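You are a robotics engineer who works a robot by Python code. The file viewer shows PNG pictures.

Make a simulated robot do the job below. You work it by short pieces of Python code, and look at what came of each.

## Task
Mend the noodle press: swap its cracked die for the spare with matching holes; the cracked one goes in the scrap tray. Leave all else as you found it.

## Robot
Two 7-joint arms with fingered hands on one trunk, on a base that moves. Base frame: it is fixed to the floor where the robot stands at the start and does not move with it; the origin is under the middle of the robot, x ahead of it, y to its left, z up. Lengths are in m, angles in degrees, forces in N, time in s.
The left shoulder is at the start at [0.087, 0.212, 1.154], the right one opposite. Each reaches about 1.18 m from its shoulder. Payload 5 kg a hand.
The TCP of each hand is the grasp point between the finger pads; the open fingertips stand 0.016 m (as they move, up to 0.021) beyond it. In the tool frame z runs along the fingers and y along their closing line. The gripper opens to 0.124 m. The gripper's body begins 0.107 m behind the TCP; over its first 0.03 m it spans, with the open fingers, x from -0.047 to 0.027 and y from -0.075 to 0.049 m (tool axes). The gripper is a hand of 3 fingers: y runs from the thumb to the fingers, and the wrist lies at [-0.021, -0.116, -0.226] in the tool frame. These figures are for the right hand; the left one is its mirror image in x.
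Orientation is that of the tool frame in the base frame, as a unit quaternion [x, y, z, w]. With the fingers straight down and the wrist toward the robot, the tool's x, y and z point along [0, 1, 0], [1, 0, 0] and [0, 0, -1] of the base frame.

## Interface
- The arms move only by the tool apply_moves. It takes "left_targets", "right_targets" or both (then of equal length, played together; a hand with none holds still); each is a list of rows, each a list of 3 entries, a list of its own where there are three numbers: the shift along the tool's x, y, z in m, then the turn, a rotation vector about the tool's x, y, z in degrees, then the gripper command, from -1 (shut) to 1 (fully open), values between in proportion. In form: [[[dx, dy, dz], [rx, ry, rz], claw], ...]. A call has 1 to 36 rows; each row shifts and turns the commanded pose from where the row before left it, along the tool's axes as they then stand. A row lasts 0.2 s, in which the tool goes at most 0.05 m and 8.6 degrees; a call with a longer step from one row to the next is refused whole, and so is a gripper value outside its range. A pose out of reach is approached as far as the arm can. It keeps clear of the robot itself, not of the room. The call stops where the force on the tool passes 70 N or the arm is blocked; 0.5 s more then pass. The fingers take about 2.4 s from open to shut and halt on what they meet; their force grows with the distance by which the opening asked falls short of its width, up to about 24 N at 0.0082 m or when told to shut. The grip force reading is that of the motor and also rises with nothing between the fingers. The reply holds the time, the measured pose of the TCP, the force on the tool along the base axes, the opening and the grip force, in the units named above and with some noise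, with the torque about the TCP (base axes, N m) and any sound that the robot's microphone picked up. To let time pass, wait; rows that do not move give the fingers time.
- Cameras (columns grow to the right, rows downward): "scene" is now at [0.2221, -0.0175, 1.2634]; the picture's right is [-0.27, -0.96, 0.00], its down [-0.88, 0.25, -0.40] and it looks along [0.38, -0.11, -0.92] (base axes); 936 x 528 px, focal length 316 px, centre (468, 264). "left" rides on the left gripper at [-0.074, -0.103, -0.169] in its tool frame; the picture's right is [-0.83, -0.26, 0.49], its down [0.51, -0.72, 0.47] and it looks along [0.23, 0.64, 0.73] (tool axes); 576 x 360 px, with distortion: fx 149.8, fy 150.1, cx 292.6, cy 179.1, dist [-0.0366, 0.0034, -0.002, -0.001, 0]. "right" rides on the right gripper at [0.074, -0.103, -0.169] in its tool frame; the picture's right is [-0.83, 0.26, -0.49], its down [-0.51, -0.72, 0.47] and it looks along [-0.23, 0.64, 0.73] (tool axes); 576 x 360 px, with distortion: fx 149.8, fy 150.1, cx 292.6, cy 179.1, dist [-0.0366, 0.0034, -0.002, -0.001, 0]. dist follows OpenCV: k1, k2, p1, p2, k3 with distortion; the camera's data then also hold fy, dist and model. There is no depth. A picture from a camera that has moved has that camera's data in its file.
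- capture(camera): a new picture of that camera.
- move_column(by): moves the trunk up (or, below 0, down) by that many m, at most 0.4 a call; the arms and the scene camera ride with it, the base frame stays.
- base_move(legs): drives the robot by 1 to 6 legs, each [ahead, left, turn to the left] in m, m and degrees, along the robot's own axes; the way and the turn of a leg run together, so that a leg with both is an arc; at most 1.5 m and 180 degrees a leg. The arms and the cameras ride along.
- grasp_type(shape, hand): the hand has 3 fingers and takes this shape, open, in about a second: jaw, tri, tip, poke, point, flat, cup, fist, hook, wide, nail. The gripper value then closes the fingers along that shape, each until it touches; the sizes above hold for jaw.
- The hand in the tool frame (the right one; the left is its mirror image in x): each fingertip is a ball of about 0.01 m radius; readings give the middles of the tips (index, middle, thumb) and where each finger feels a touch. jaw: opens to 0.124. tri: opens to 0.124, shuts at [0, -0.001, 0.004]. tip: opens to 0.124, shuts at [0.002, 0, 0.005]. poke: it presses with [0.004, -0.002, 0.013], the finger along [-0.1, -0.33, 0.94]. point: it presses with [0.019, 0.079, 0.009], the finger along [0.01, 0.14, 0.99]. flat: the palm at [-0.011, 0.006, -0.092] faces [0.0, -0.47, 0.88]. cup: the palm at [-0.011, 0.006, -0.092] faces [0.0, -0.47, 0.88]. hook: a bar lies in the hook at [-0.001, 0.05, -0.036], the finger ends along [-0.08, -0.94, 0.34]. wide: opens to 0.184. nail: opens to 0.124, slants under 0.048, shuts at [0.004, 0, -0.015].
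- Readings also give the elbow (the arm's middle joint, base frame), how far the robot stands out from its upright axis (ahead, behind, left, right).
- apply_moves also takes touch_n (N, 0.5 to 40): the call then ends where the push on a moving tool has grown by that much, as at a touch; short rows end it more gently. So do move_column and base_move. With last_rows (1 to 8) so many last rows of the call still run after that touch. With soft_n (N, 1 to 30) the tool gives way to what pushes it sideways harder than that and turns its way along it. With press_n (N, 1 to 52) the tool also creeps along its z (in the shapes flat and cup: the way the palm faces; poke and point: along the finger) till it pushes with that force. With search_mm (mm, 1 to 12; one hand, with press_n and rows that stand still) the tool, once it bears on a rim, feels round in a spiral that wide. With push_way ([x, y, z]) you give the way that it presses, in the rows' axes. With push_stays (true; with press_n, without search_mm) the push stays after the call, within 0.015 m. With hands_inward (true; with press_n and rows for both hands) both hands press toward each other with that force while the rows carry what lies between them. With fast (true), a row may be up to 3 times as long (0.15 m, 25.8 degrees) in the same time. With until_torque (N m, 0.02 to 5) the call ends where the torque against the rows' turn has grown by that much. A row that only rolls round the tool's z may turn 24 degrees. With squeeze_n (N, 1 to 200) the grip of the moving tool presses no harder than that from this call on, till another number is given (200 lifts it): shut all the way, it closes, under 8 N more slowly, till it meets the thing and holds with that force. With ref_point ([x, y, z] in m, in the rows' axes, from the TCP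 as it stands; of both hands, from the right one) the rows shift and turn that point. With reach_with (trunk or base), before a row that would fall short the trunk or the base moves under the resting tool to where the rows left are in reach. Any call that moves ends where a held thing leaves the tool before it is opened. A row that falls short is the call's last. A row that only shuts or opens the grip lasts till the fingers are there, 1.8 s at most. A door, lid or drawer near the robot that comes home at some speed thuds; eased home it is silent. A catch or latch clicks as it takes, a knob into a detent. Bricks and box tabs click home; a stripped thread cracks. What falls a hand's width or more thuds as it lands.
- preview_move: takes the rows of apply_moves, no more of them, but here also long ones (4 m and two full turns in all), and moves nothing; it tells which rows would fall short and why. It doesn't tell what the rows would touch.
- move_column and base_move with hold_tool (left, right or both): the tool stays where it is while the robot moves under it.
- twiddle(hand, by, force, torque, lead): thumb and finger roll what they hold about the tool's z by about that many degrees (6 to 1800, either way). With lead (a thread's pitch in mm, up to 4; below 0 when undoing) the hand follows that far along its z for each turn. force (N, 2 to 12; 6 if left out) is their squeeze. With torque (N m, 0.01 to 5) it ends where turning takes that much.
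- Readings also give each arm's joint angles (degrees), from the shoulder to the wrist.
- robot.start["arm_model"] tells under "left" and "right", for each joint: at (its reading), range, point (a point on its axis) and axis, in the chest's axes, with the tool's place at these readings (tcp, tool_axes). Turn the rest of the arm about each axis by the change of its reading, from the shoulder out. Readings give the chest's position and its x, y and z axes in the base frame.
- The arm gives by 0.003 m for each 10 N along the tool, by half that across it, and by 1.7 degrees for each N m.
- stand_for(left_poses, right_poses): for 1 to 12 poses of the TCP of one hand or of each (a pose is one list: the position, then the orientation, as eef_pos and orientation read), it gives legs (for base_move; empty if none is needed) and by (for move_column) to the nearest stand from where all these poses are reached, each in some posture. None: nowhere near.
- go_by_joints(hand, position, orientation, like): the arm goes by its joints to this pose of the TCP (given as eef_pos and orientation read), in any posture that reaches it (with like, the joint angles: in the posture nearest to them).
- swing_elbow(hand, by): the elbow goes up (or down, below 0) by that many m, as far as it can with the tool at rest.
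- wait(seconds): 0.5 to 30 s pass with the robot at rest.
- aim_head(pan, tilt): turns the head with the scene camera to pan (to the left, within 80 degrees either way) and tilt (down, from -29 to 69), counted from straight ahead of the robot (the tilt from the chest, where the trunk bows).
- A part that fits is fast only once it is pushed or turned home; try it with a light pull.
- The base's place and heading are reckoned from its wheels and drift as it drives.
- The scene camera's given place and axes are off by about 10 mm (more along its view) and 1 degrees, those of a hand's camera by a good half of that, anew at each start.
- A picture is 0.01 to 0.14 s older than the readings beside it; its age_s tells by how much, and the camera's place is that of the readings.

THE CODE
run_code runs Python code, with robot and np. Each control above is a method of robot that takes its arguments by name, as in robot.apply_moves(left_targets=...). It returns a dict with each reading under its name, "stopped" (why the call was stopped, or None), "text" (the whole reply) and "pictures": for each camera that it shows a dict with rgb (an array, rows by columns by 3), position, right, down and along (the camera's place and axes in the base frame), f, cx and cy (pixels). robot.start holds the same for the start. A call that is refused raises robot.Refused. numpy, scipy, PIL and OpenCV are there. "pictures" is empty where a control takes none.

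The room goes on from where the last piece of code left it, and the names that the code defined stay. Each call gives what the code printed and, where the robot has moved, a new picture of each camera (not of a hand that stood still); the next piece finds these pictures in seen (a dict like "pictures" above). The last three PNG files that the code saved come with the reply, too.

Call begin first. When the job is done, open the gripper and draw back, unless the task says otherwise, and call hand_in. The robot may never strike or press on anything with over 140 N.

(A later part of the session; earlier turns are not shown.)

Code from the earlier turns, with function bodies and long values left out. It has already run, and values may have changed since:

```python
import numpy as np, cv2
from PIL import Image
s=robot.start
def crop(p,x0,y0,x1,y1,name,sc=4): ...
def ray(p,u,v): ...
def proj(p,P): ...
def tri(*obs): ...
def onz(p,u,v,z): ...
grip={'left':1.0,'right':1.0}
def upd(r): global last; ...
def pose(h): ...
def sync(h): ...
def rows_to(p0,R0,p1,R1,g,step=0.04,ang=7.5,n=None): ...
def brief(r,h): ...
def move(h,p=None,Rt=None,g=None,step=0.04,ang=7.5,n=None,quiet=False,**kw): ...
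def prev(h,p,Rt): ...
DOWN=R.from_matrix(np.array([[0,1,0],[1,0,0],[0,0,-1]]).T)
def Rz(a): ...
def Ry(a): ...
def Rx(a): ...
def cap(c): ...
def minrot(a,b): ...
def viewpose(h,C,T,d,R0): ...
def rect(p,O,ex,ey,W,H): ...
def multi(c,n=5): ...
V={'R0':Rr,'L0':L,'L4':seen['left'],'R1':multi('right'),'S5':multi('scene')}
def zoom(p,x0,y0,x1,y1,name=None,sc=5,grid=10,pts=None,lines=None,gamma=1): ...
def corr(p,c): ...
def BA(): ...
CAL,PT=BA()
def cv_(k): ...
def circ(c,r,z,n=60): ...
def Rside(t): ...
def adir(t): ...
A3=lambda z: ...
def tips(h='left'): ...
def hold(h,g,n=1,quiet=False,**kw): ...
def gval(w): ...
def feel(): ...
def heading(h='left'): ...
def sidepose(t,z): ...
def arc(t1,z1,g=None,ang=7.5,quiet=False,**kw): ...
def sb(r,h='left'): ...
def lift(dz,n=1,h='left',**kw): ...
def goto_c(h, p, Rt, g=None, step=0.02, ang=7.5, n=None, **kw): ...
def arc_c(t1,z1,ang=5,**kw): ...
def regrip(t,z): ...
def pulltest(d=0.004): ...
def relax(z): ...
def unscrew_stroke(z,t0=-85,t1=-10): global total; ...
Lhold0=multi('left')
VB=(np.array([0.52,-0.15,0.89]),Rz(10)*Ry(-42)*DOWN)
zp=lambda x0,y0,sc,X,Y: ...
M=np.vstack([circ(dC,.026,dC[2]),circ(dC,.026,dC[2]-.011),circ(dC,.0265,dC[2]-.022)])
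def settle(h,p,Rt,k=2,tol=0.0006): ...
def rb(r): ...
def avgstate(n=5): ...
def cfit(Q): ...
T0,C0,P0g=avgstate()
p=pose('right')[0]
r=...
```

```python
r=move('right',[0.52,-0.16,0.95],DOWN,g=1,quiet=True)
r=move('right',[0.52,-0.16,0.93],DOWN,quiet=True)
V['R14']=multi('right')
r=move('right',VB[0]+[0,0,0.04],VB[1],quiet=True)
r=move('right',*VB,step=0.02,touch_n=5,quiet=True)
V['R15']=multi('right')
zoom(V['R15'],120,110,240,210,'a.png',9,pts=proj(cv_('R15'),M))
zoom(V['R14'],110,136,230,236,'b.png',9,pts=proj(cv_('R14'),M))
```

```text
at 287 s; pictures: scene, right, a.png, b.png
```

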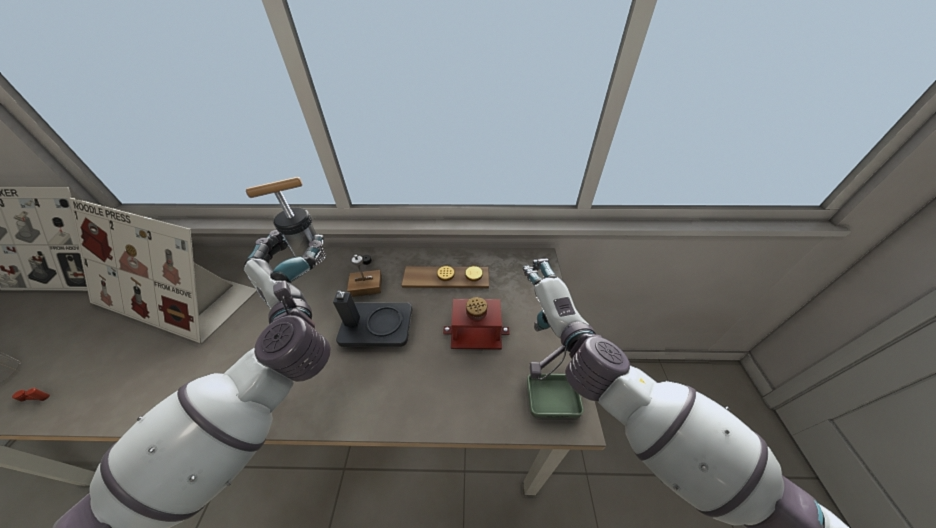

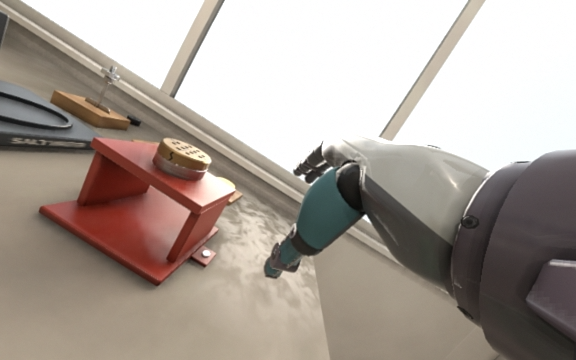

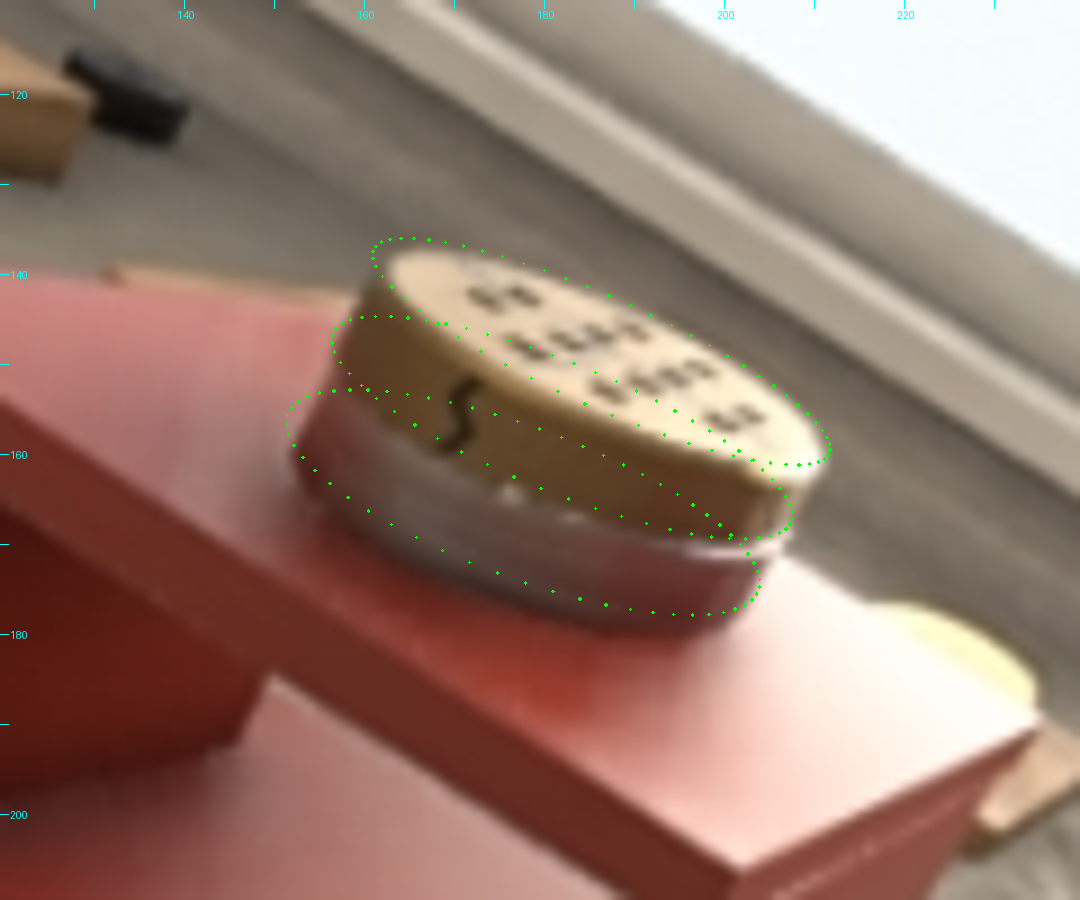

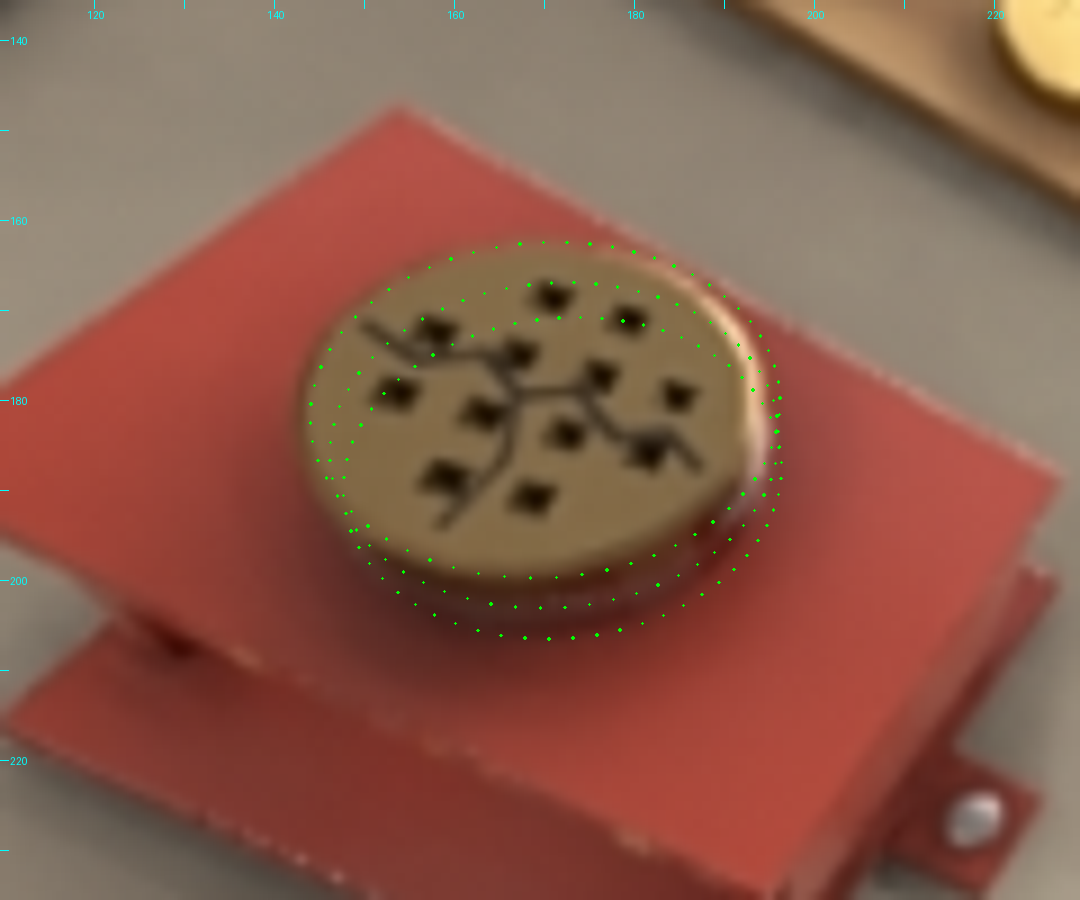

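```python
Lh=multi('left')
a=zoom(Lhold0,250,120,400,260,None,5);b=zoom(Lh,250,120,400,260,None,5)
I=Image.new('RGB',(1500,700));I.paste(a,(0,0));I.paste(b,(750,0));I.save('b.png')
r=move('right',[0.52,-0.15,0.97],VB[1],quiet=True)
G=np.array([0.4952,-0.0035,0.891])
r=move('right',G+[0,0,0.05],DOWN,g=gval(0.075),quiet=True)
r=move('right',G+[0,0,0.025],DOWN,quiet=True);settle('right',G+[0,0,0.025],DOWN)
r=move('right',G,DOWN,step=0.004,touch_n=3,quiet=True);settle('right',G,DOWN);rb(r)
r=hold('right',-1,1,squeeze_n=200,quiet=True);r=hold('right',-1,3,quiet=True)
T0,C0,P0g=avgstate();print(cfit(T0),cfit(C0) if C0 is not None else None)
V['R16']=multi('right')
p=pose('right')[0]
r=move('right',p+[0,0,0.004],DOWN,step=0.001,touch_n=8,quiet=True);rb(r)
V['R17']=multi('right')
r=hold('right',-1,15,quiet=True);rb(r)
V['R18']=multi('right')
I=Image.new('RGB',(1500,600))
for i,k in enumerate(('R16','R17','R18')): I.paste(zoom(V[k],265,180,315,240,None,10),(500*i,0))
I.save('a.png')
```

```text
None [0.4944, -0.0046, 0.892] rot [ 0.2  0.1 -0.1] F [0.3, 0.1, 0.4] T [-0.04, 0.03, -0.02] op 0.0754 gf 0.1 {}
None [0.4958, -0.0048, 0.8906] rot [ 0.2 -0.1 -0.1] F [-0.1, -0.1, 0.1] T [0.0, -0.03, -0.03] op 0.0405 gf 24.1 {'right_mean force': [-0.2, 0.42, -0.48], 'right_touch': [[0.0057, 0.0221, 0.0051], [-0.0138, 0.0221, 0.0058], [-0.0002, -0.0274, 0.0038]]}
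tips [[0.0077, 0.0281, 0.0054], [-0.0164, 0.0285, 0.0055], [0.0008, -0.035, 0.0043]] touch [[0.006, 0.0218, 0.0048], [-0.0141, 0.022, 0.0051], [-0.0002, -0.0268, 0.0041]] P [ 0.4958 -0.0048  0.8906]
(array([-0.0049, -0.0024]), np.float64(0.033)) (array([-0.0042, -0.0016]), np.float64(0.0256))
None [0.4958, -0.0046, 0.895] rot [-0.2  0.5  0. ] F [-0.7, 0.8, -1.6] T [0.02, 0.0, 0.0] op 0.0405 gf 23.5 {'right_touch': [[0.0044, 0.0216, 0.0047], [-0.0143, 0.0215, 0.0056], [-0.0014, -0.0276, 0.004]]}
None [0.496, -0.0049, 0.8955] rot [0.  0.3 0. ] F [-0.5, -0.7, -1.5] T [0.03, -0.01, -0.03] op 0.0405 gf 23.6 {'right_mean force': [0.08, 0.09, -2.14], 'right_touch': [[0.0064, 0.0223, 0.0051], [-0.0146, 0.0215, 0.0055], [-0.0011, -0.0276, 0.0039]]}
at 305 s; pictures: scene, right, b.png, a.png
```

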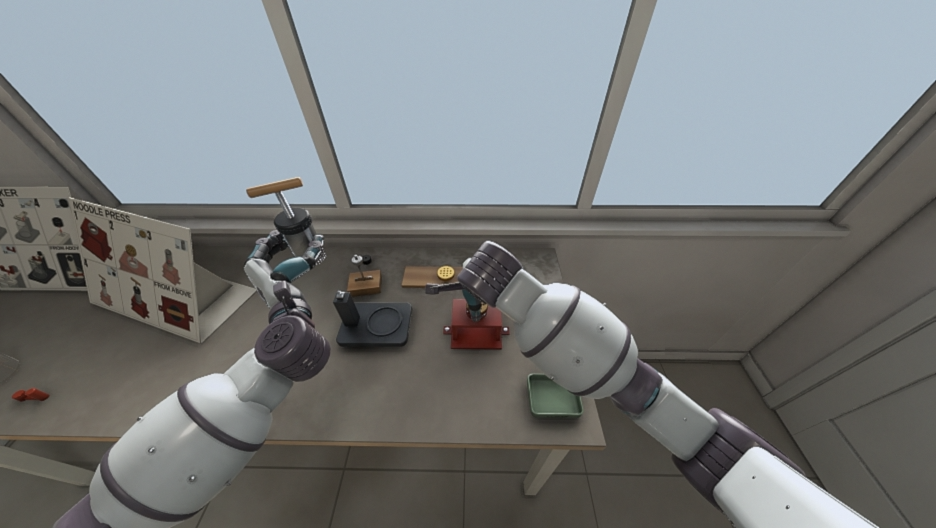

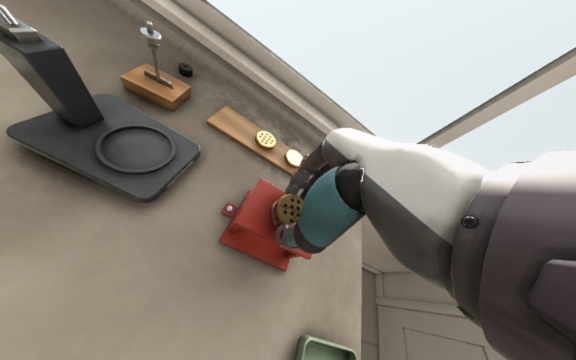

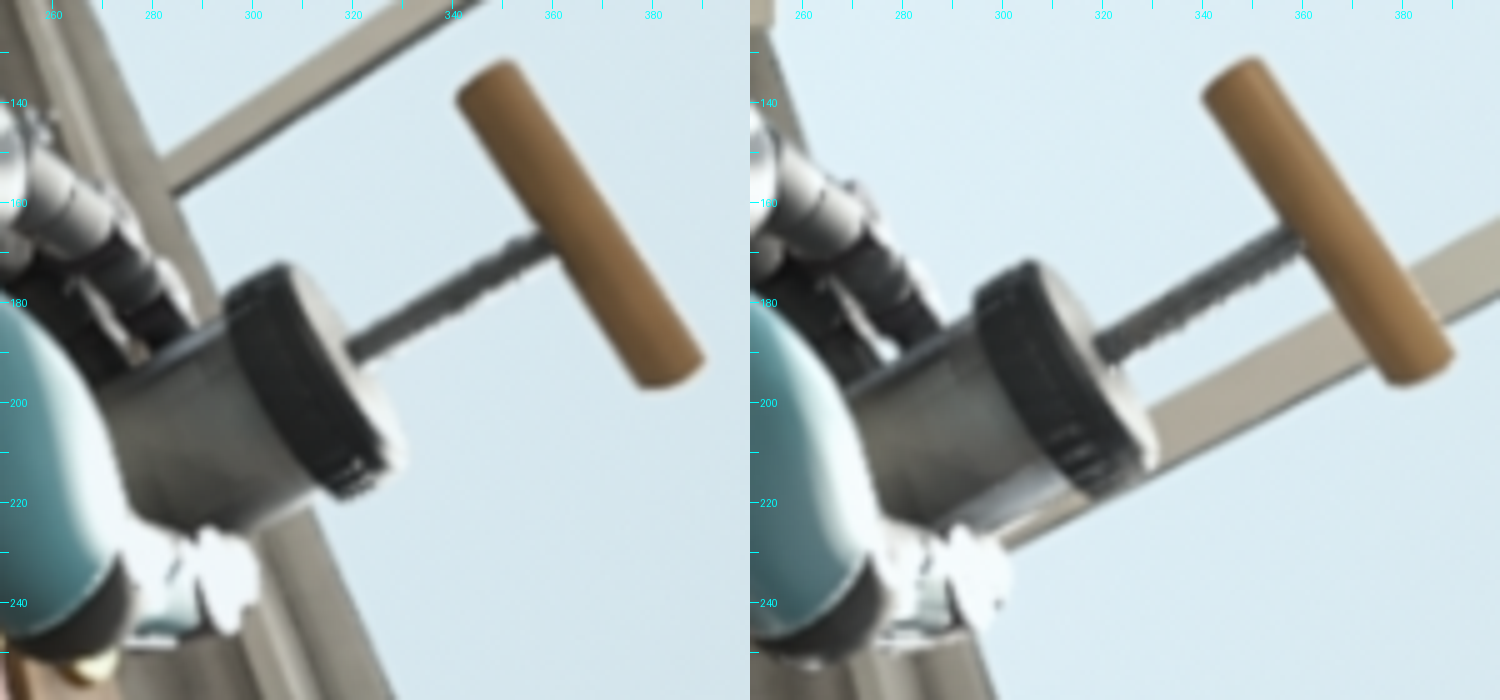

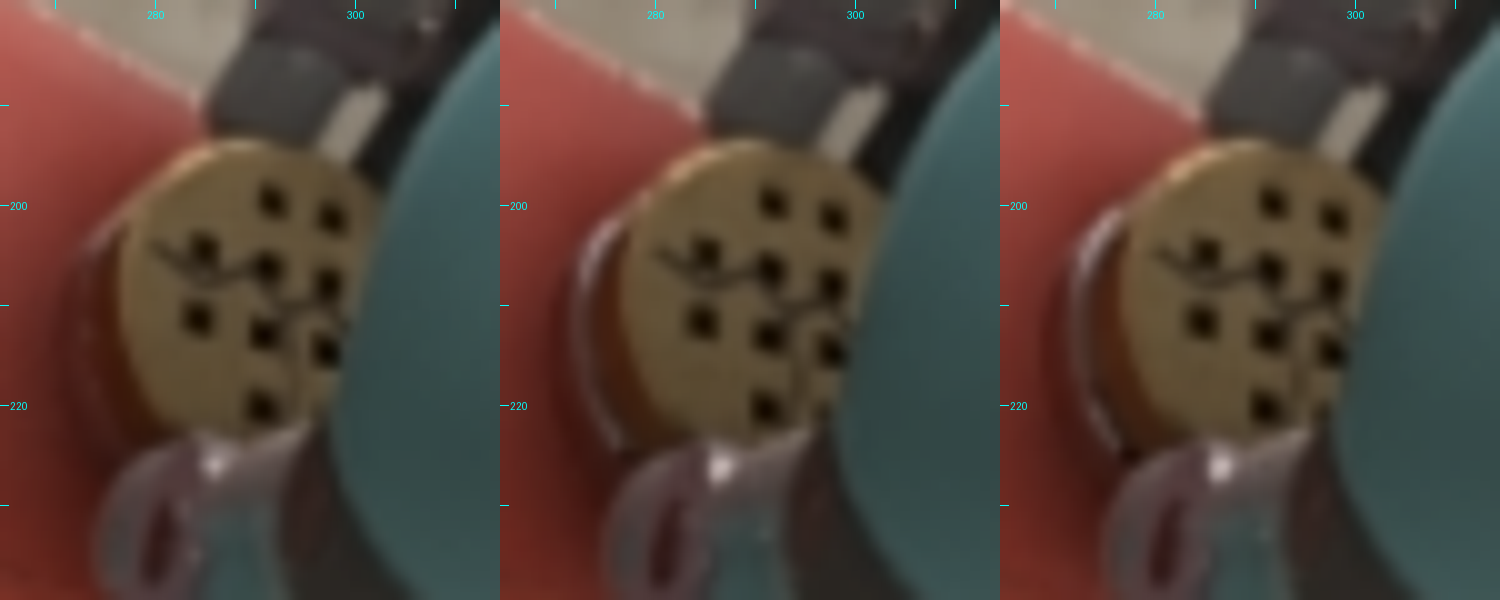

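```python
p=pose('right')[0]
r=move('right',p+[0,0,0.02],DOWN,step=0.003,quiet=True);rb(r)
r=move('right',p+[0,0,0.045],DOWN,step=0.006,quiet=True);rb(r)
V['R19']=multi('right');zoom(V['R19'],220,160,340,270,'a.png',8)
def rrect(c,hx,hy,z,a=0,n=15):
    t=np.linspace(-1,1,n);Q=np.vstack([np.c_[t*hx,np.full(n,hy)],np.c_[t*hx,np.full(n,-hy)],np.c_[np.full(n,hx),t*hy],np.c_[np.full(n,-hx),t*hy]])
    return Rz(a).apply(np.c_[Q,np.zeros(len(Q))])+[c[0],c[1],z]
TR=rrect([0.314,-0.171],0.05,0.056,0.805)
zoom(V['R3'],110,230,250,360,'b.png',6,pts=proj(cv_('R3'),TR))
zoom(V['S0'],500,255,620,355,'c.png',7,pts=proj(cv_('S0'),TR))
```

```text
None [0.4953, -0.0033, 0.9162] rot [ 0.  -0.2  0. ] F [0.2, 0.3, -1.5] T [-0.02, -0.01, -0.01] op 0.0409 gf 23.9 {'right_touch': [[0.0062, 0.0223, 0.0044], [-0.0133, 0.0226, 0.0053], [0.0004, -0.0266, 0.0034]]}
None [0.4965, -0.0063, 0.9406] rot [ 0.  -0.2  0. ] F [-0.4, 0.1, -2.0] T [0.0, -0.02, -0.03] op 0.0409 gf 24.2 {'right_touch': [[0.0062, 0.0217, 0.0046], [-0.0133, 0.0223, 0.0054], [-0.0004, -0.0274, 0.0039]]}
at 308 s; pictures: scene, right, a.png, b.png, c.png
```

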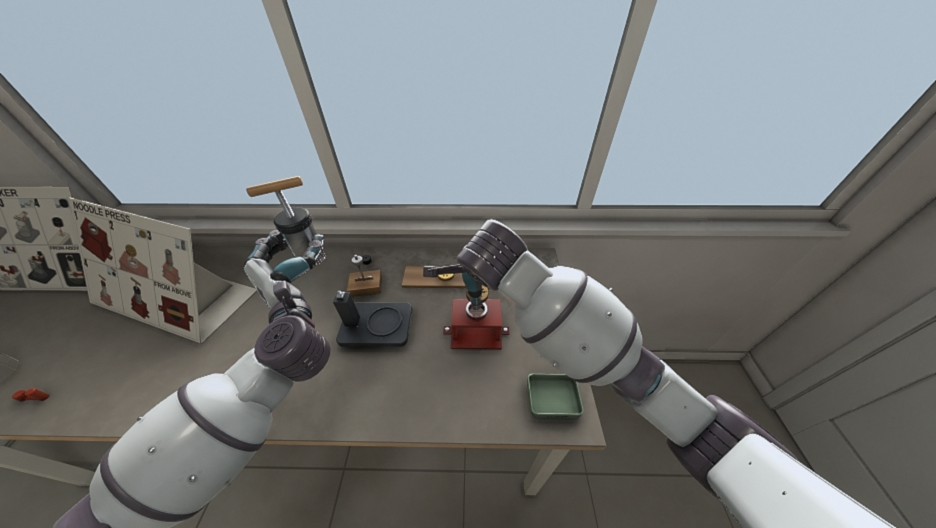

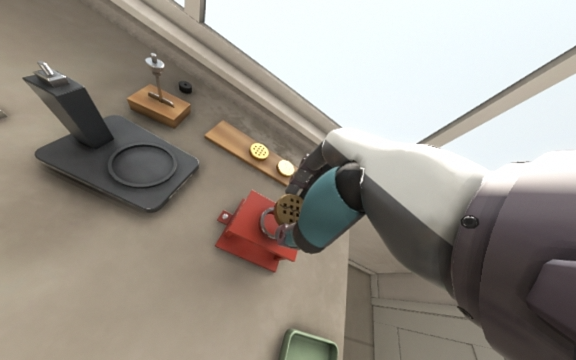

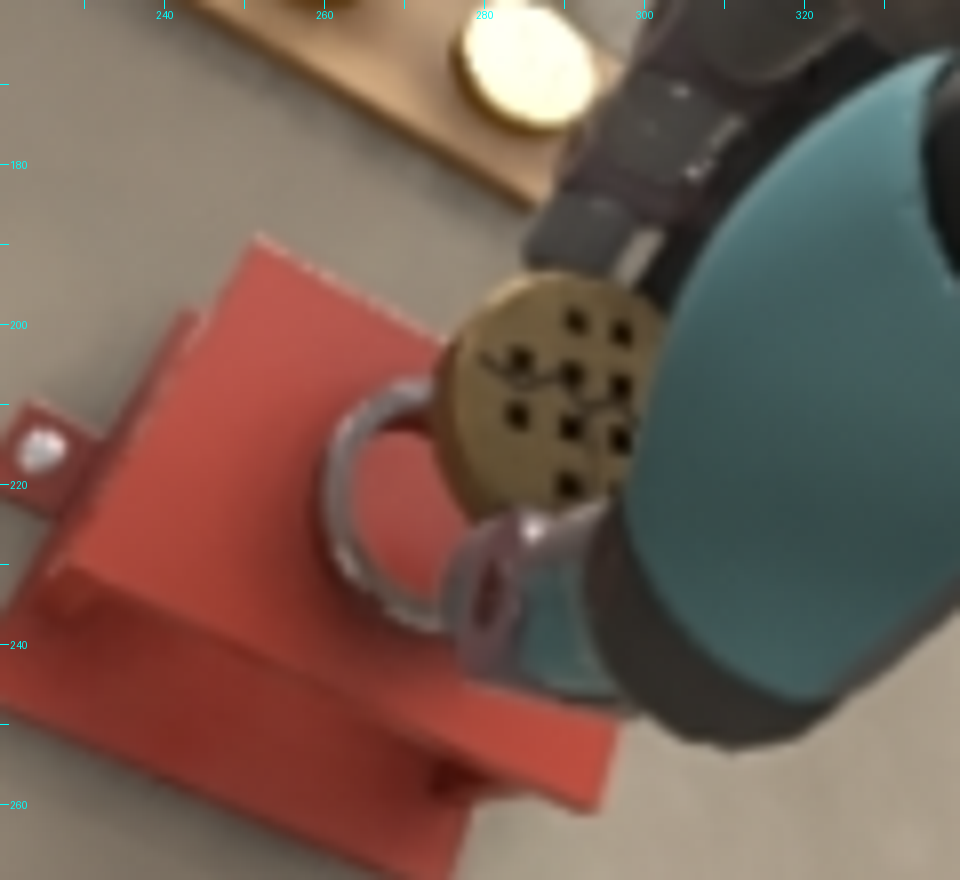

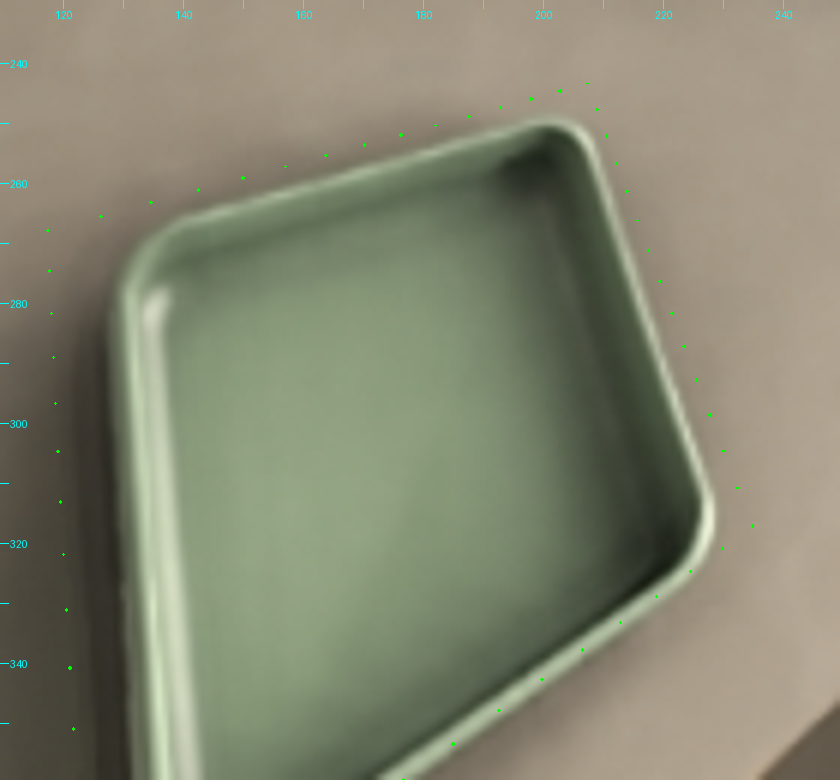

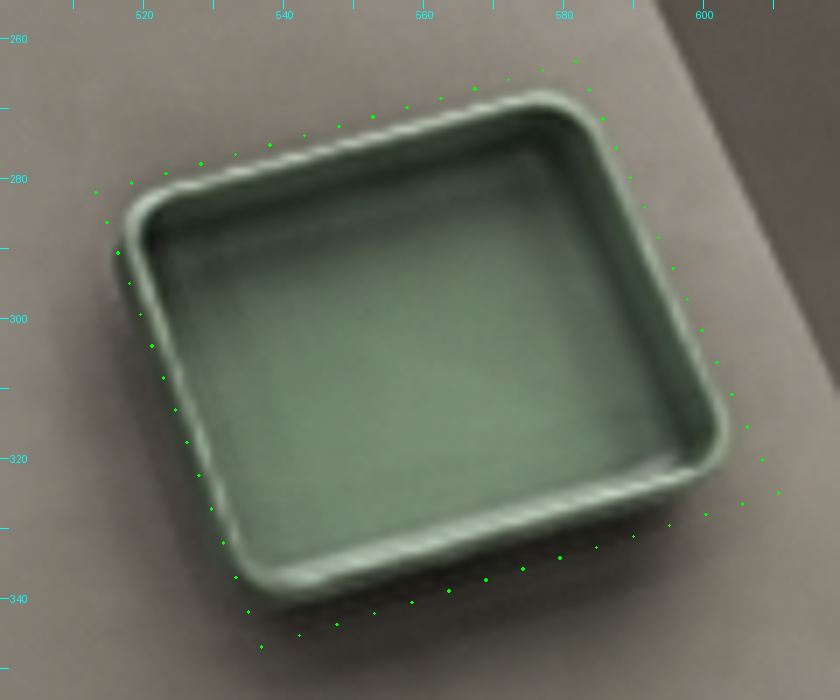

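```python
RT=Rz(90)*DOWN
trayc=np.array([0.320,-0.174])
cd=np.array([-0.0042,-0.0025,0])
pt=np.r_[trayc,0.90]-RT.apply(cd)
r=move('right',[0.45,-0.15,0.945],Rz(40)*DOWN,step=0.015,ang=4,quiet=True);rb(r)
_=prev('right',pt,RT)
r=move('right',pt,RT,step=0.015,ang=4,quiet=True);rb(r);brief(r,'right')
r=move('right',pt-[0,0,0.045],RT,step=0.008,quiet=True);rb(r)
V['R20']=multi('right')
TR=rrect([0.317,-0.171],0.044,0.054,0.806)
zoom(V['R20'],200,140,360,300,'a.png',6,pts=proj(cv_('R20'),TR))
```

```text
None [0.4489, -0.1489, 0.9448] rot [ 0.2  0.2 39.7] F [0.6, 0.3, -3.3] T [0.0, -0.02, 0.01] op 0.0409 gf 23.4 {'right_touch': [[0.0062, 0.0219, 0.0057], [-0.0127, 0.0217, 0.006], [-0.0004, -0.0272, 0.0036]]}
every row is in reach
right fingertips at the last pose, as now bent (base frame): [[0.307, -0.144, 0.895], [0.331, -0.143, 0.895], [0.316, -0.207, 0.897]]
None [0.3159, -0.1731, 0.8994] rot [ 0.  0. 90.] F [0.3, -0.3, -2.3] T [0.02, -0.01, -0.01] op 0.0398 gf 24.1 {'right_touch': [[0.005, 0.0219, 0.0049], [-0.0125, 0.0223, 0.0048], [0.0009, -0.0267, 0.0035]]}
t 313.3 stop None | pos [0.3159, -0.1731, 0.8994] q [0.0, 1.0, 0.0, 0.0] F [0.3, -0.3, -2.3] T [0.02, -0.01, -0.01] open 0.0398 gf 24.1 elb [0.0317, -0.6065, 1.1093] J [39.4, 58.5, -42.6, 123.3, 83.7, -66.5, -44.4]
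   extra {'left_touch': [[-0.0084, 0.0281, 0.0049], [0.0164, 0.0288, 0.0048], [0.0005, -0.0287, 0.0028]], 'right_touch': [[0.005, 0.0219, 0.0049], [-0.0125, 0.0223, 0.0048], [0.0009, -0.0267, 0.0035]], "right joints allow a turn about the tool's z of": [180.0, -170.0]}
None [0.3159, -0.171, 0.8569] rot [ 0.  0. 90.] F [0.7, 0.7, -2.6] T [0.03, 0.03, -0.01] op 0.0401 gf 24.7 {'right_touch': [[0.005, 0.0219, 0.0055], [-0.0127, 0.0222, 0.0052], [0.0001, -0.0275, 0.0042]]}
at 315 s; pictures: scene, right, a.png
```

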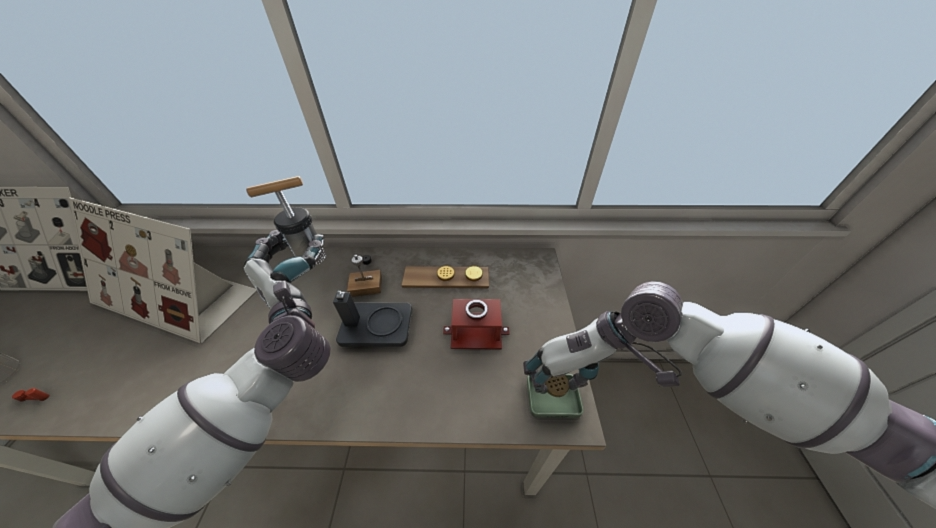

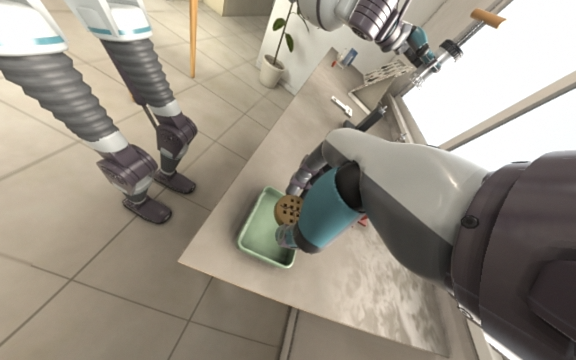

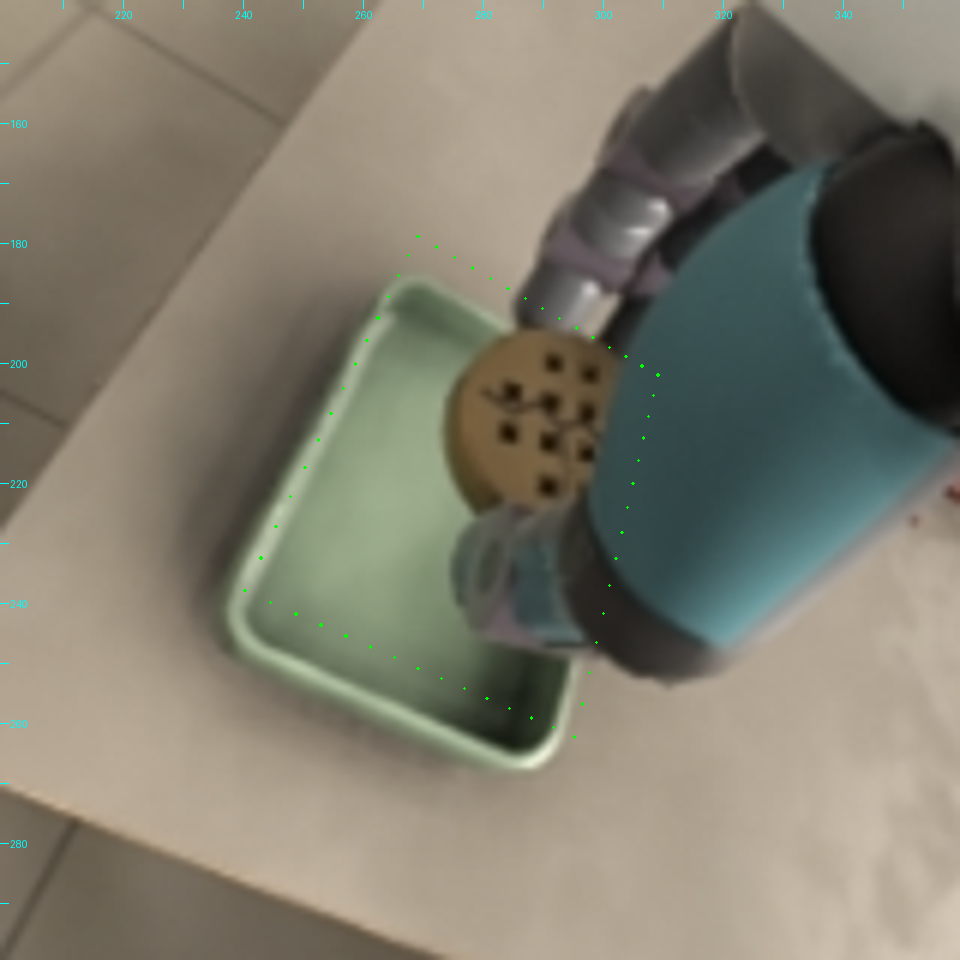

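```python
Acam=np.array([[-0.83,0.26,-0.49],[-0.51,-0.72,0.47],[-0.23,0.64,0.73]])
CAL0={k:v.copy() for k,v in CAL.items()}
CAL['R']=CAL0['R']+np.r_[Acam@np.array([-0.0027,0.0036,-0.006]),0,0,0]
p,Rt=pose('right')
q=cv_('R20')
print('in-hand die centre predicted',proj(q,p+Rt.apply([-0.0042,-0.0020,-0.0019])),'seen',zp(200,140,6,568,428))
for zz in (0.808,0.812,0.816):
    print(zz,[onz(q,*zp(200,140,6,*a),zz)[:2].tolist() for a in [(310,450),(380,707),(570,700),(480,311)]])
q3=cv_('R3')
for zz in (0.808,0.812,0.816):
    print(zz,[onz(q3,*zp(110,230,6,*a),zz)[:2].tolist() for a in [(130,500),(560,655),(650,320),(350,175)]])
```

```text
in-hand die centre predicted [[294.89532748 210.76423508]] seen (294.1666666666667, 210.83333333333331)
0.808 [[0.2754, -0.1844], [0.3154, -0.2313], [0.3622, -0.2129], [0.3026, -0.1229]]
0.812 [[0.2749, -0.186], [0.3142, -0.2321], [0.3601, -0.214], [0.3016, -0.1256]]
0.816 [[0.2744, -0.1876], [0.313, -0.2328], [0.358, -0.2151], [0.3006, -0.1283]]
0.808 [[0.2747, -0.1676], [0.3283, -0.2267], [0.3631, -0.1786], [0.3137, -0.1207]]
0.812 [[0.2744, -0.1687], [0.3271, -0.2268], [0.3614, -0.1795], [0.3127, -0.1226]]
0.816 [[0.2741, -0.1698], [0.326, -0.227], [0.3597, -0.1804], [0.3118, -0.1244]]
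at 315 s; pictures: none, as the robot has not moved
```

```python
pt=np.array([0.3142,-0.174,0.835])
r=move('right',pt,RT,step=0.006,quiet=True);settle('right',pt,RT);rb(r)
r=move('right',[pt[0],pt[1],0.795],RT,step=0.002,touch_n=2.5,quiet=True);rb(r)
r=hold('right',-1,3,quiet=True);rb(r)
V['R21']=multi('right');zoom(V['R21'],220,140,380,300,'a.png',6)
```

```text
None [0.3152, -0.1732, 0.833] rot [ 0.   0.2 90. ] F [0.4, 0.2, -1.6] T [0.02, -0.01, 0.03] op 0.0401 gf 24.1 {'right_touch': [[0.0051, 0.0217, 0.005], [-0.013, 0.022, 0.0054], [-0.0004, -0.0269, 0.0039]]}
stopped in row 17 (right hand): the force on the tool changed by as much as was asked; the commanded pose now lies on the row's line, as far along as the tool got [0.3155, -0.1729, 0.8094] rot [-0.4 -0.4 89.4] F [0.0, -0.6, -2.3] T [0.04, 0.0, 0.0] op 0.0401 gf 23.6 {'right_touch': [[0.0061, 0.0214, 0.0054], [-0.0143, 0.0216, 0.0042], [-0.0013, -0.027, 0.0044]], 'stopped in row 17 (right hand)': "the force on the tool changed by as much as was asked; the commanded pose now lies on the row's line, as far along as the tool got"}
None [0.3155, -0.1729, 0.8094] rot [-0.4 -0.4 89.4] F [-0.2, 0.2, -1.7] T [0.01, 0.0, -0.01] op 0.04 gf 24.6 {'right_mean force': [0.06, 0.12, -2.19], 'right_touch': [[0.0049, 0.0226, 0.0053], [-0.0138, 0.0219, 0.0054], [-0.0014, -0.0272, 0.0036]]}
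at 323 s; pictures: scene, right, a.png
```

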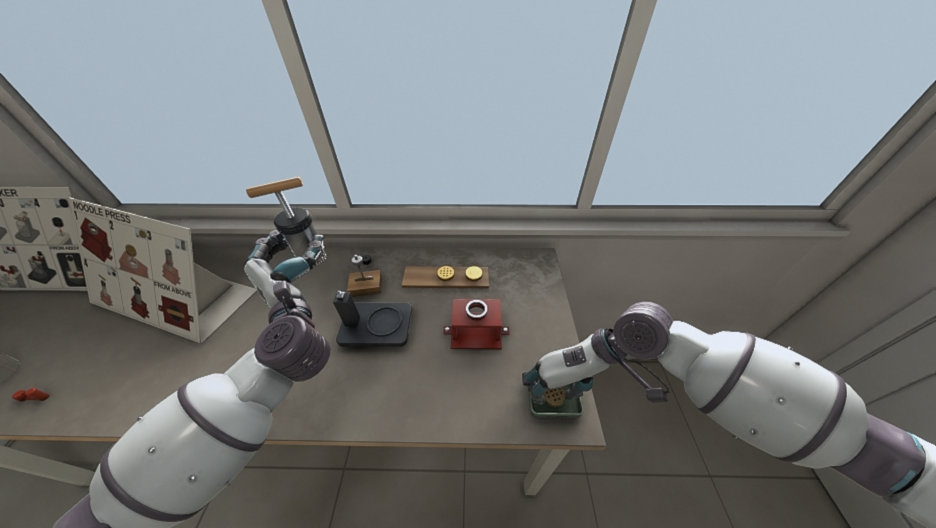

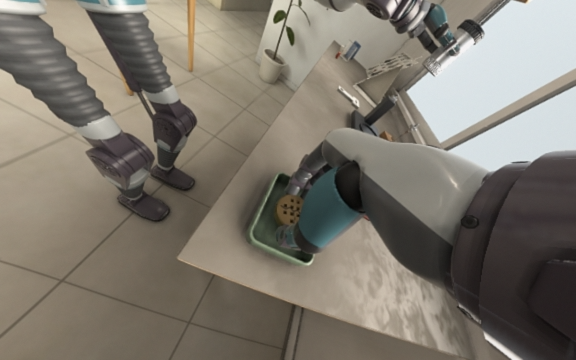

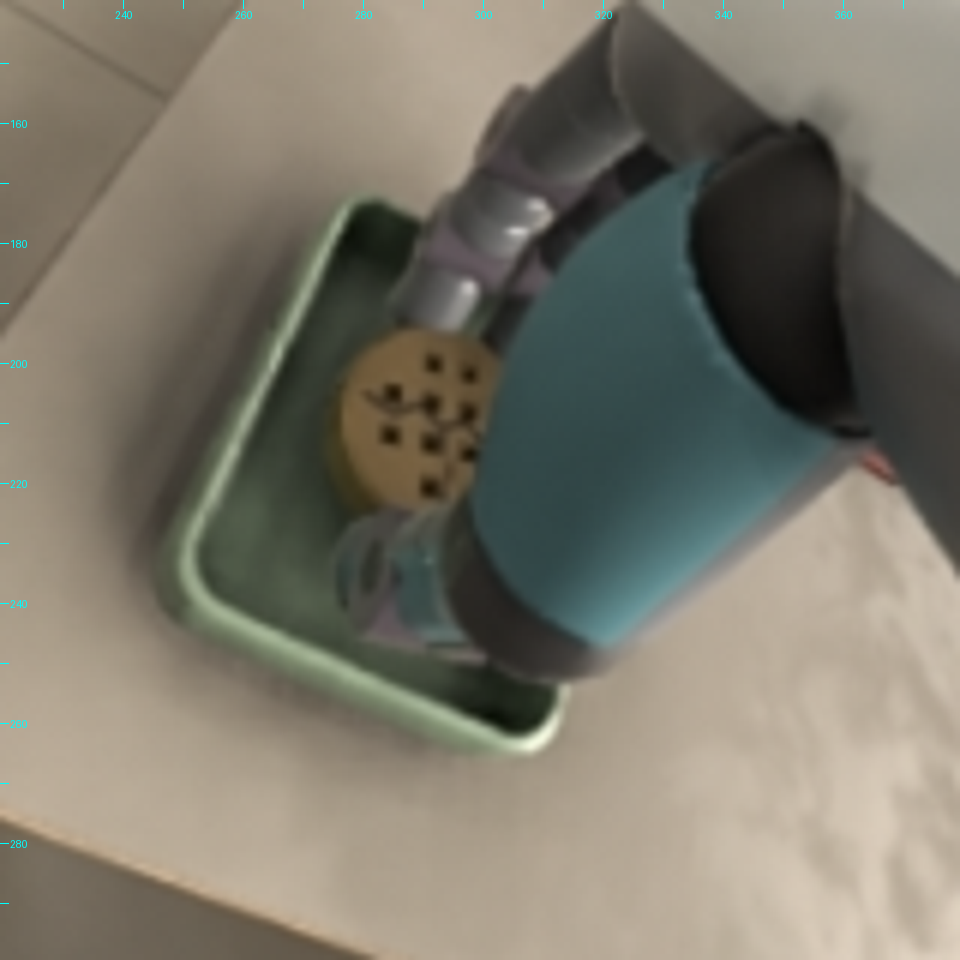

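```python
r=move('right',[0.3152,-0.1735,0.797],RT,step=0.001,touch_n=3.5,quiet=True);rb(r)
r=hold('right',-1,3,quiet=True);rb(r)
```

```text
stopped in row 4 (right hand): the force on the tool changed by as much as was asked; the commanded pose now lies on the row's line, as far along as the tool got [0.3153, -0.1729, 0.8078] rot [-0.3 -0.3 89.9] F [0.7, -0.3, -1.6] T [0.06, 0.01, 0.02] op 0.04 gf 23.3 {'right_touch': [[0.0061, 0.022, 0.0052], [-0.0128, 0.0229, 0.0049], [-0.0007, -0.0276, 0.0041]], 'stopped in row 4 (right hand)': "the force on the tool changed by as much as was asked; the commanded pose now lies on the row's line, as far along as the tool got"}
None [0.3154, -0.173, 0.8078] rot [-0.3 -0.3 89.9] F [-0.4, 0.0, -1.5] T [0.03, -0.02, 0.0] op 0.04 gf 24.3 {'right_mean force': [-0.24, -0.12, -1.21], 'right_touch': [[0.0066, 0.0218, 0.0045], [-0.0133, 0.0217, 0.0058], [-0.0015, -0.0268, 0.004]]}
at 325 s; pictures: scene
```

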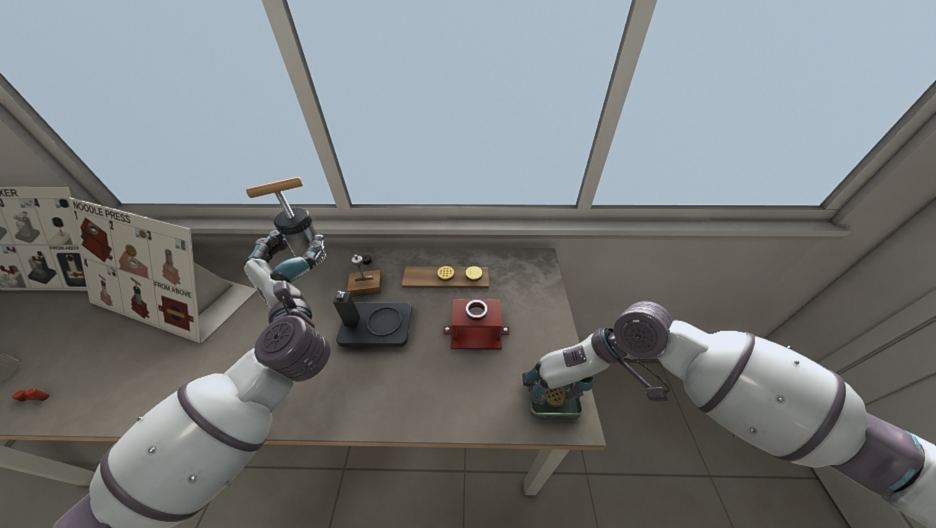

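```python
r=hold('right',gval(0.050),3,quiet=True);rb(r)
r=hold('right',gval(0.056),3,quiet=True);rb(r);tips('right')
p=pose('right')[0]
r=move('right',p+[0,0,0.012],RT,step=0.003,quiet=True);rb(r)
r=move('right',p+[0,0,0.09],RT,step=0.012,quiet=True);rb(r)
```

```text
None [0.3151, -0.1729, 0.8077] rot [-0.3 -0.3 89.8] F [-0.3, -1.0, 0.7] T [0.04, 0.0, -0.02] op 0.0504 gf 0.0 {'right_mean force': [0.05, -0.62, 0.23], 'right_touch': [None, [-0.0159, 0.0509, 0.0026], None]}
None [0.3148, -0.1729, 0.8081] rot [-0.3 -0.3 89.9] F [-0.3, -1.5, 1.9] T [0.05, -0.06, -0.01] op 0.0564 gf 0.2 {'right_mean force': [0.19, -0.93, 1.37], 'right_touch': [None, [-0.0153, 0.0544, 0.0044], [-0.0002, -0.0499, 0.0035]]}
tips tool [[0.0089, 0.0382, 0.0042], [-0.0148, 0.0388, 0.0036], [-0.0002, -0.0375, 0.0034]] base [[0.306, -0.1347, 0.8038], [0.3297, -0.1341, 0.8046], [0.3149, -0.2104, 0.8047]]
None [0.3136, -0.1735, 0.819] rot [ 0.2  0.2 90. ] F [-0.6, 0.5, 0.4] T [0.0, 0.03, 0.0] op 0.0568 gf 0.0 {}
None [0.315, -0.1715, 0.8989] rot [ 0.2  0.2 90. ] F [-0.7, -0.6, -0.2] T [0.02, 0.01, 0.0] op 0.0568 gf 0.1 {}
at 330 s; pictures: scene, right
```

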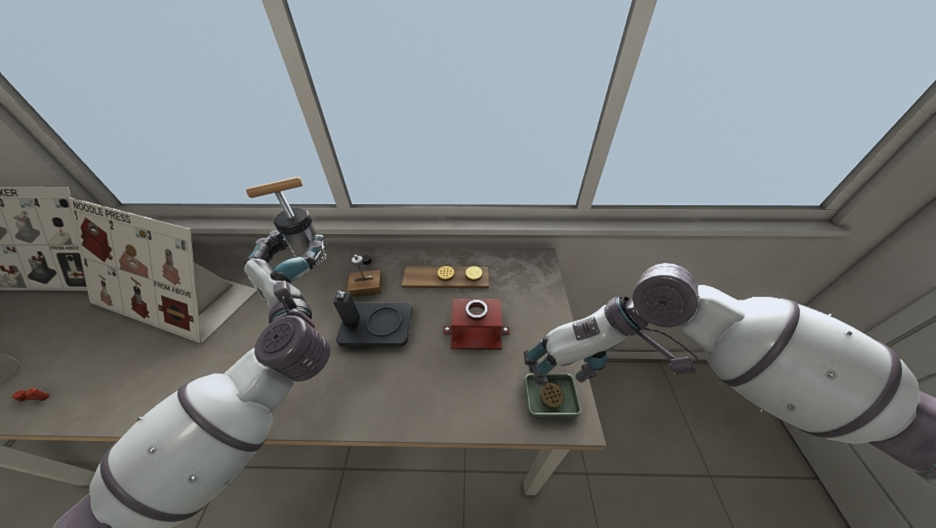

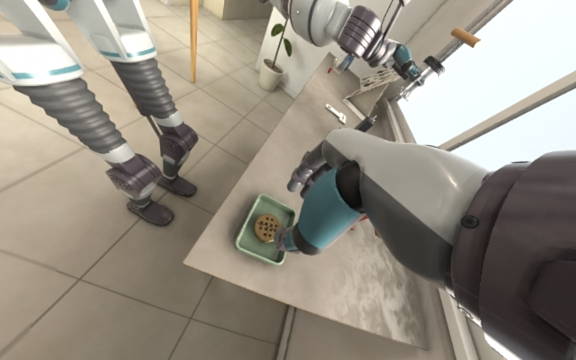

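```python
r=move('right',[0.42,-0.16,0.96],Rz(50)*DOWN,g=gval(0.09),quiet=True)
r=move('right',[0.66,-0.05,0.93],DOWN,quiet=True);rb(r)
r=move('right',[0.71,-0.03,0.87],DOWN,step=0.02,quiet=True);rb(r);brief(r,'right')
V['R22']=multi('right')
dB=np.array([0.685,0.0835,0.8097])
uv=proj(cv_('R22'),dB)[0].astype(int);print(uv)
zoom(V['R22'],uv[0]-50,uv[1]-45,uv[0]+110,uv[1]+65,'a.png',7,pts=proj(cv_('R22'),circ(dB,.026,dB[2])))
print(uv[0]-50,uv[1]-45)
```

```text
None [0.6616, -0.0498, 0.9309] rot [0.2 0.6 0. ] F [-0.8, -0.3, 0.2] T [0.01, -0.01, 0.04] op 0.0898 gf 0.0 {}
None [0.7091, -0.031, 0.8706] rot [-0.2 -0.2  0.3] F [0.1, 0.3, 0.9] T [0.02, 0.02, 0.02] op 0.0895 gf 0.1 {}
t 335.9 stop None | pos [0.7091, -0.031, 0.8706] q [0.705, 0.709, 0.0, 0.002] F [0.1, 0.3, 0.9] T [0.02, 0.02, 0.02] open 0.0895 gf 0.1 elb [0.2429, -0.3164, 1.0283] J [59.7, 15.4, -45.9, 78.6, 17.0, -73.3, 40.5]
   extra {'left_touch': [[-0.0076, 0.0285, 0.0048], [0.0164, 0.028, 0.0053], [-0.0001, -0.0286, 0.0027]], "right joints allow a turn about the tool's z of": [110.0, -110.0]}
[200 200]
150 155
at 336 s; pictures: scene, right, a.png
```

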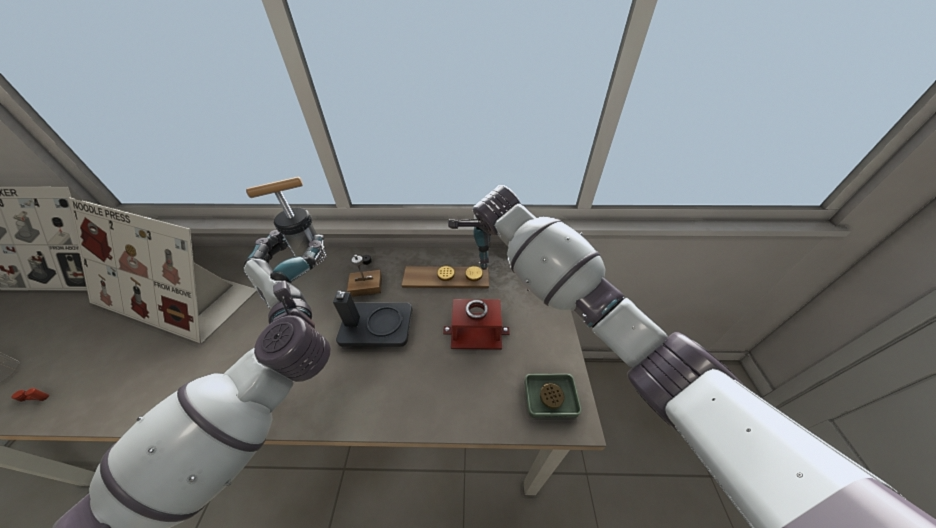

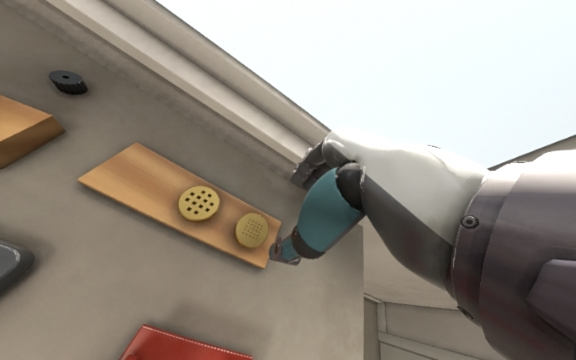

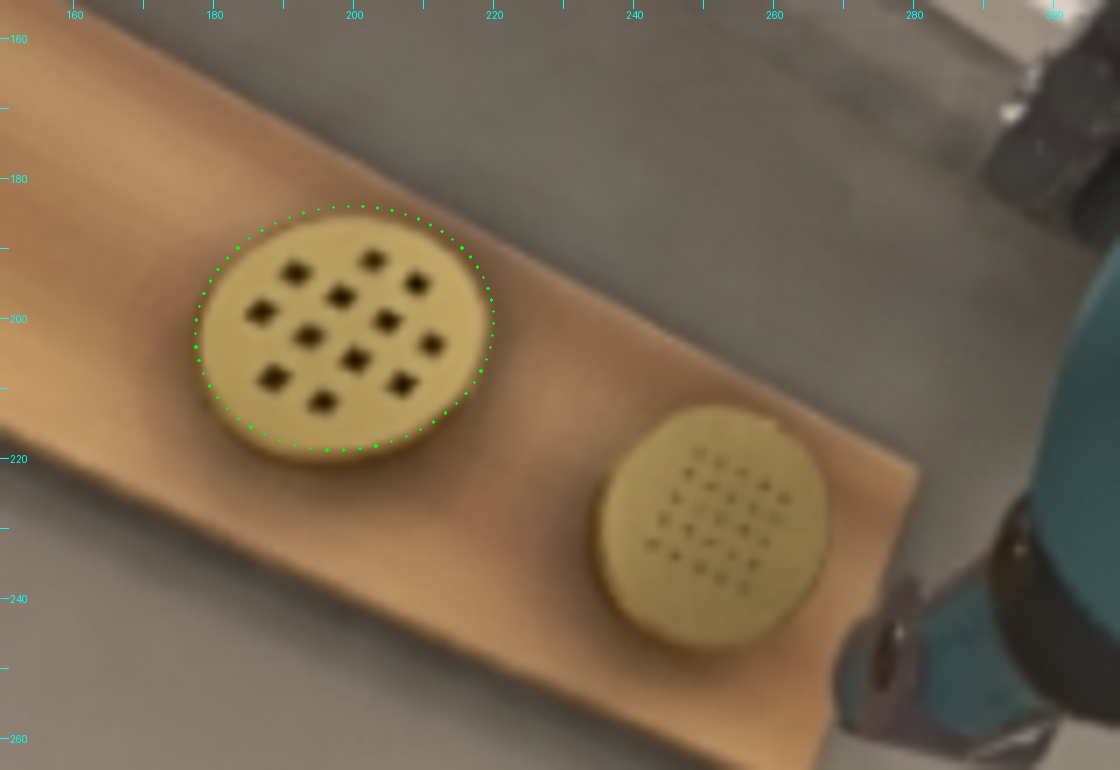

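```python
dB=onz(cv_('R22'),*zp(150,155,7,348.5,328),0.8097);print(dB)
G=np.array([dB[0]+0.001,dB[1]+0.004,0.808])
r=move('right',G+[0,0,0.065],DOWN,g=gval(0.074),step=0.02,quiet=True)
r=move('right',G+[0,0,0.025],DOWN,step=0.01,quiet=True);settle('right',G+[0,0,0.025],DOWN);rb(r)
r=move('right',G-[0,0,0.002],DOWN,step=0.0015,touch_n=2.5,quiet=True);rb(r);tips('right')
r=hold('right',grip['right'],3,quiet=True);rb(r)
V['R23']=multi('right')
I=Image.new('RGB',(1400,800))
for i,k in enumerate(('R11','R23')): I.paste(zoom(V[k],255,170,325,250,None,10),(700*i,0))
I.save('a.png')
```

```text
[0.6835 0.0835 0.8097]
None [0.6851, 0.0892, 0.8336] rot [-0.1 -0.1 -0.2] F [0.2, 0.2, 0.5] T [0.0, 0.01, 0.0] op 0.0744 gf 0.2 {}
None [0.6852, 0.0867, 0.8061] rot [-0.1  0.1 -0.2] F [0.2, 0.3, 0.0] T [-0.01, 0.01, -0.02] op 0.0744 gf 0.0 {}
tips tool [[0.0095, 0.0458, 0.0051], [-0.0154, 0.047, 0.0056], [0.0007, -0.0489, 0.0042]] base [[0.731, 0.096, 0.8009], [0.7321, 0.0711, 0.8005], [0.6363, 0.0876, 0.802]]
None [0.6854, 0.0868, 0.8064] rot [-0.1 -0.1 -0.2] F [0.0, 0.4, 0.4] T [0.02, 0.0, 0.01] op 0.0744 gf 0.1 {'right_mean force': [-0.06, -0.26, -0.12]}
at 346 s; pictures: scene, right, a.png
```

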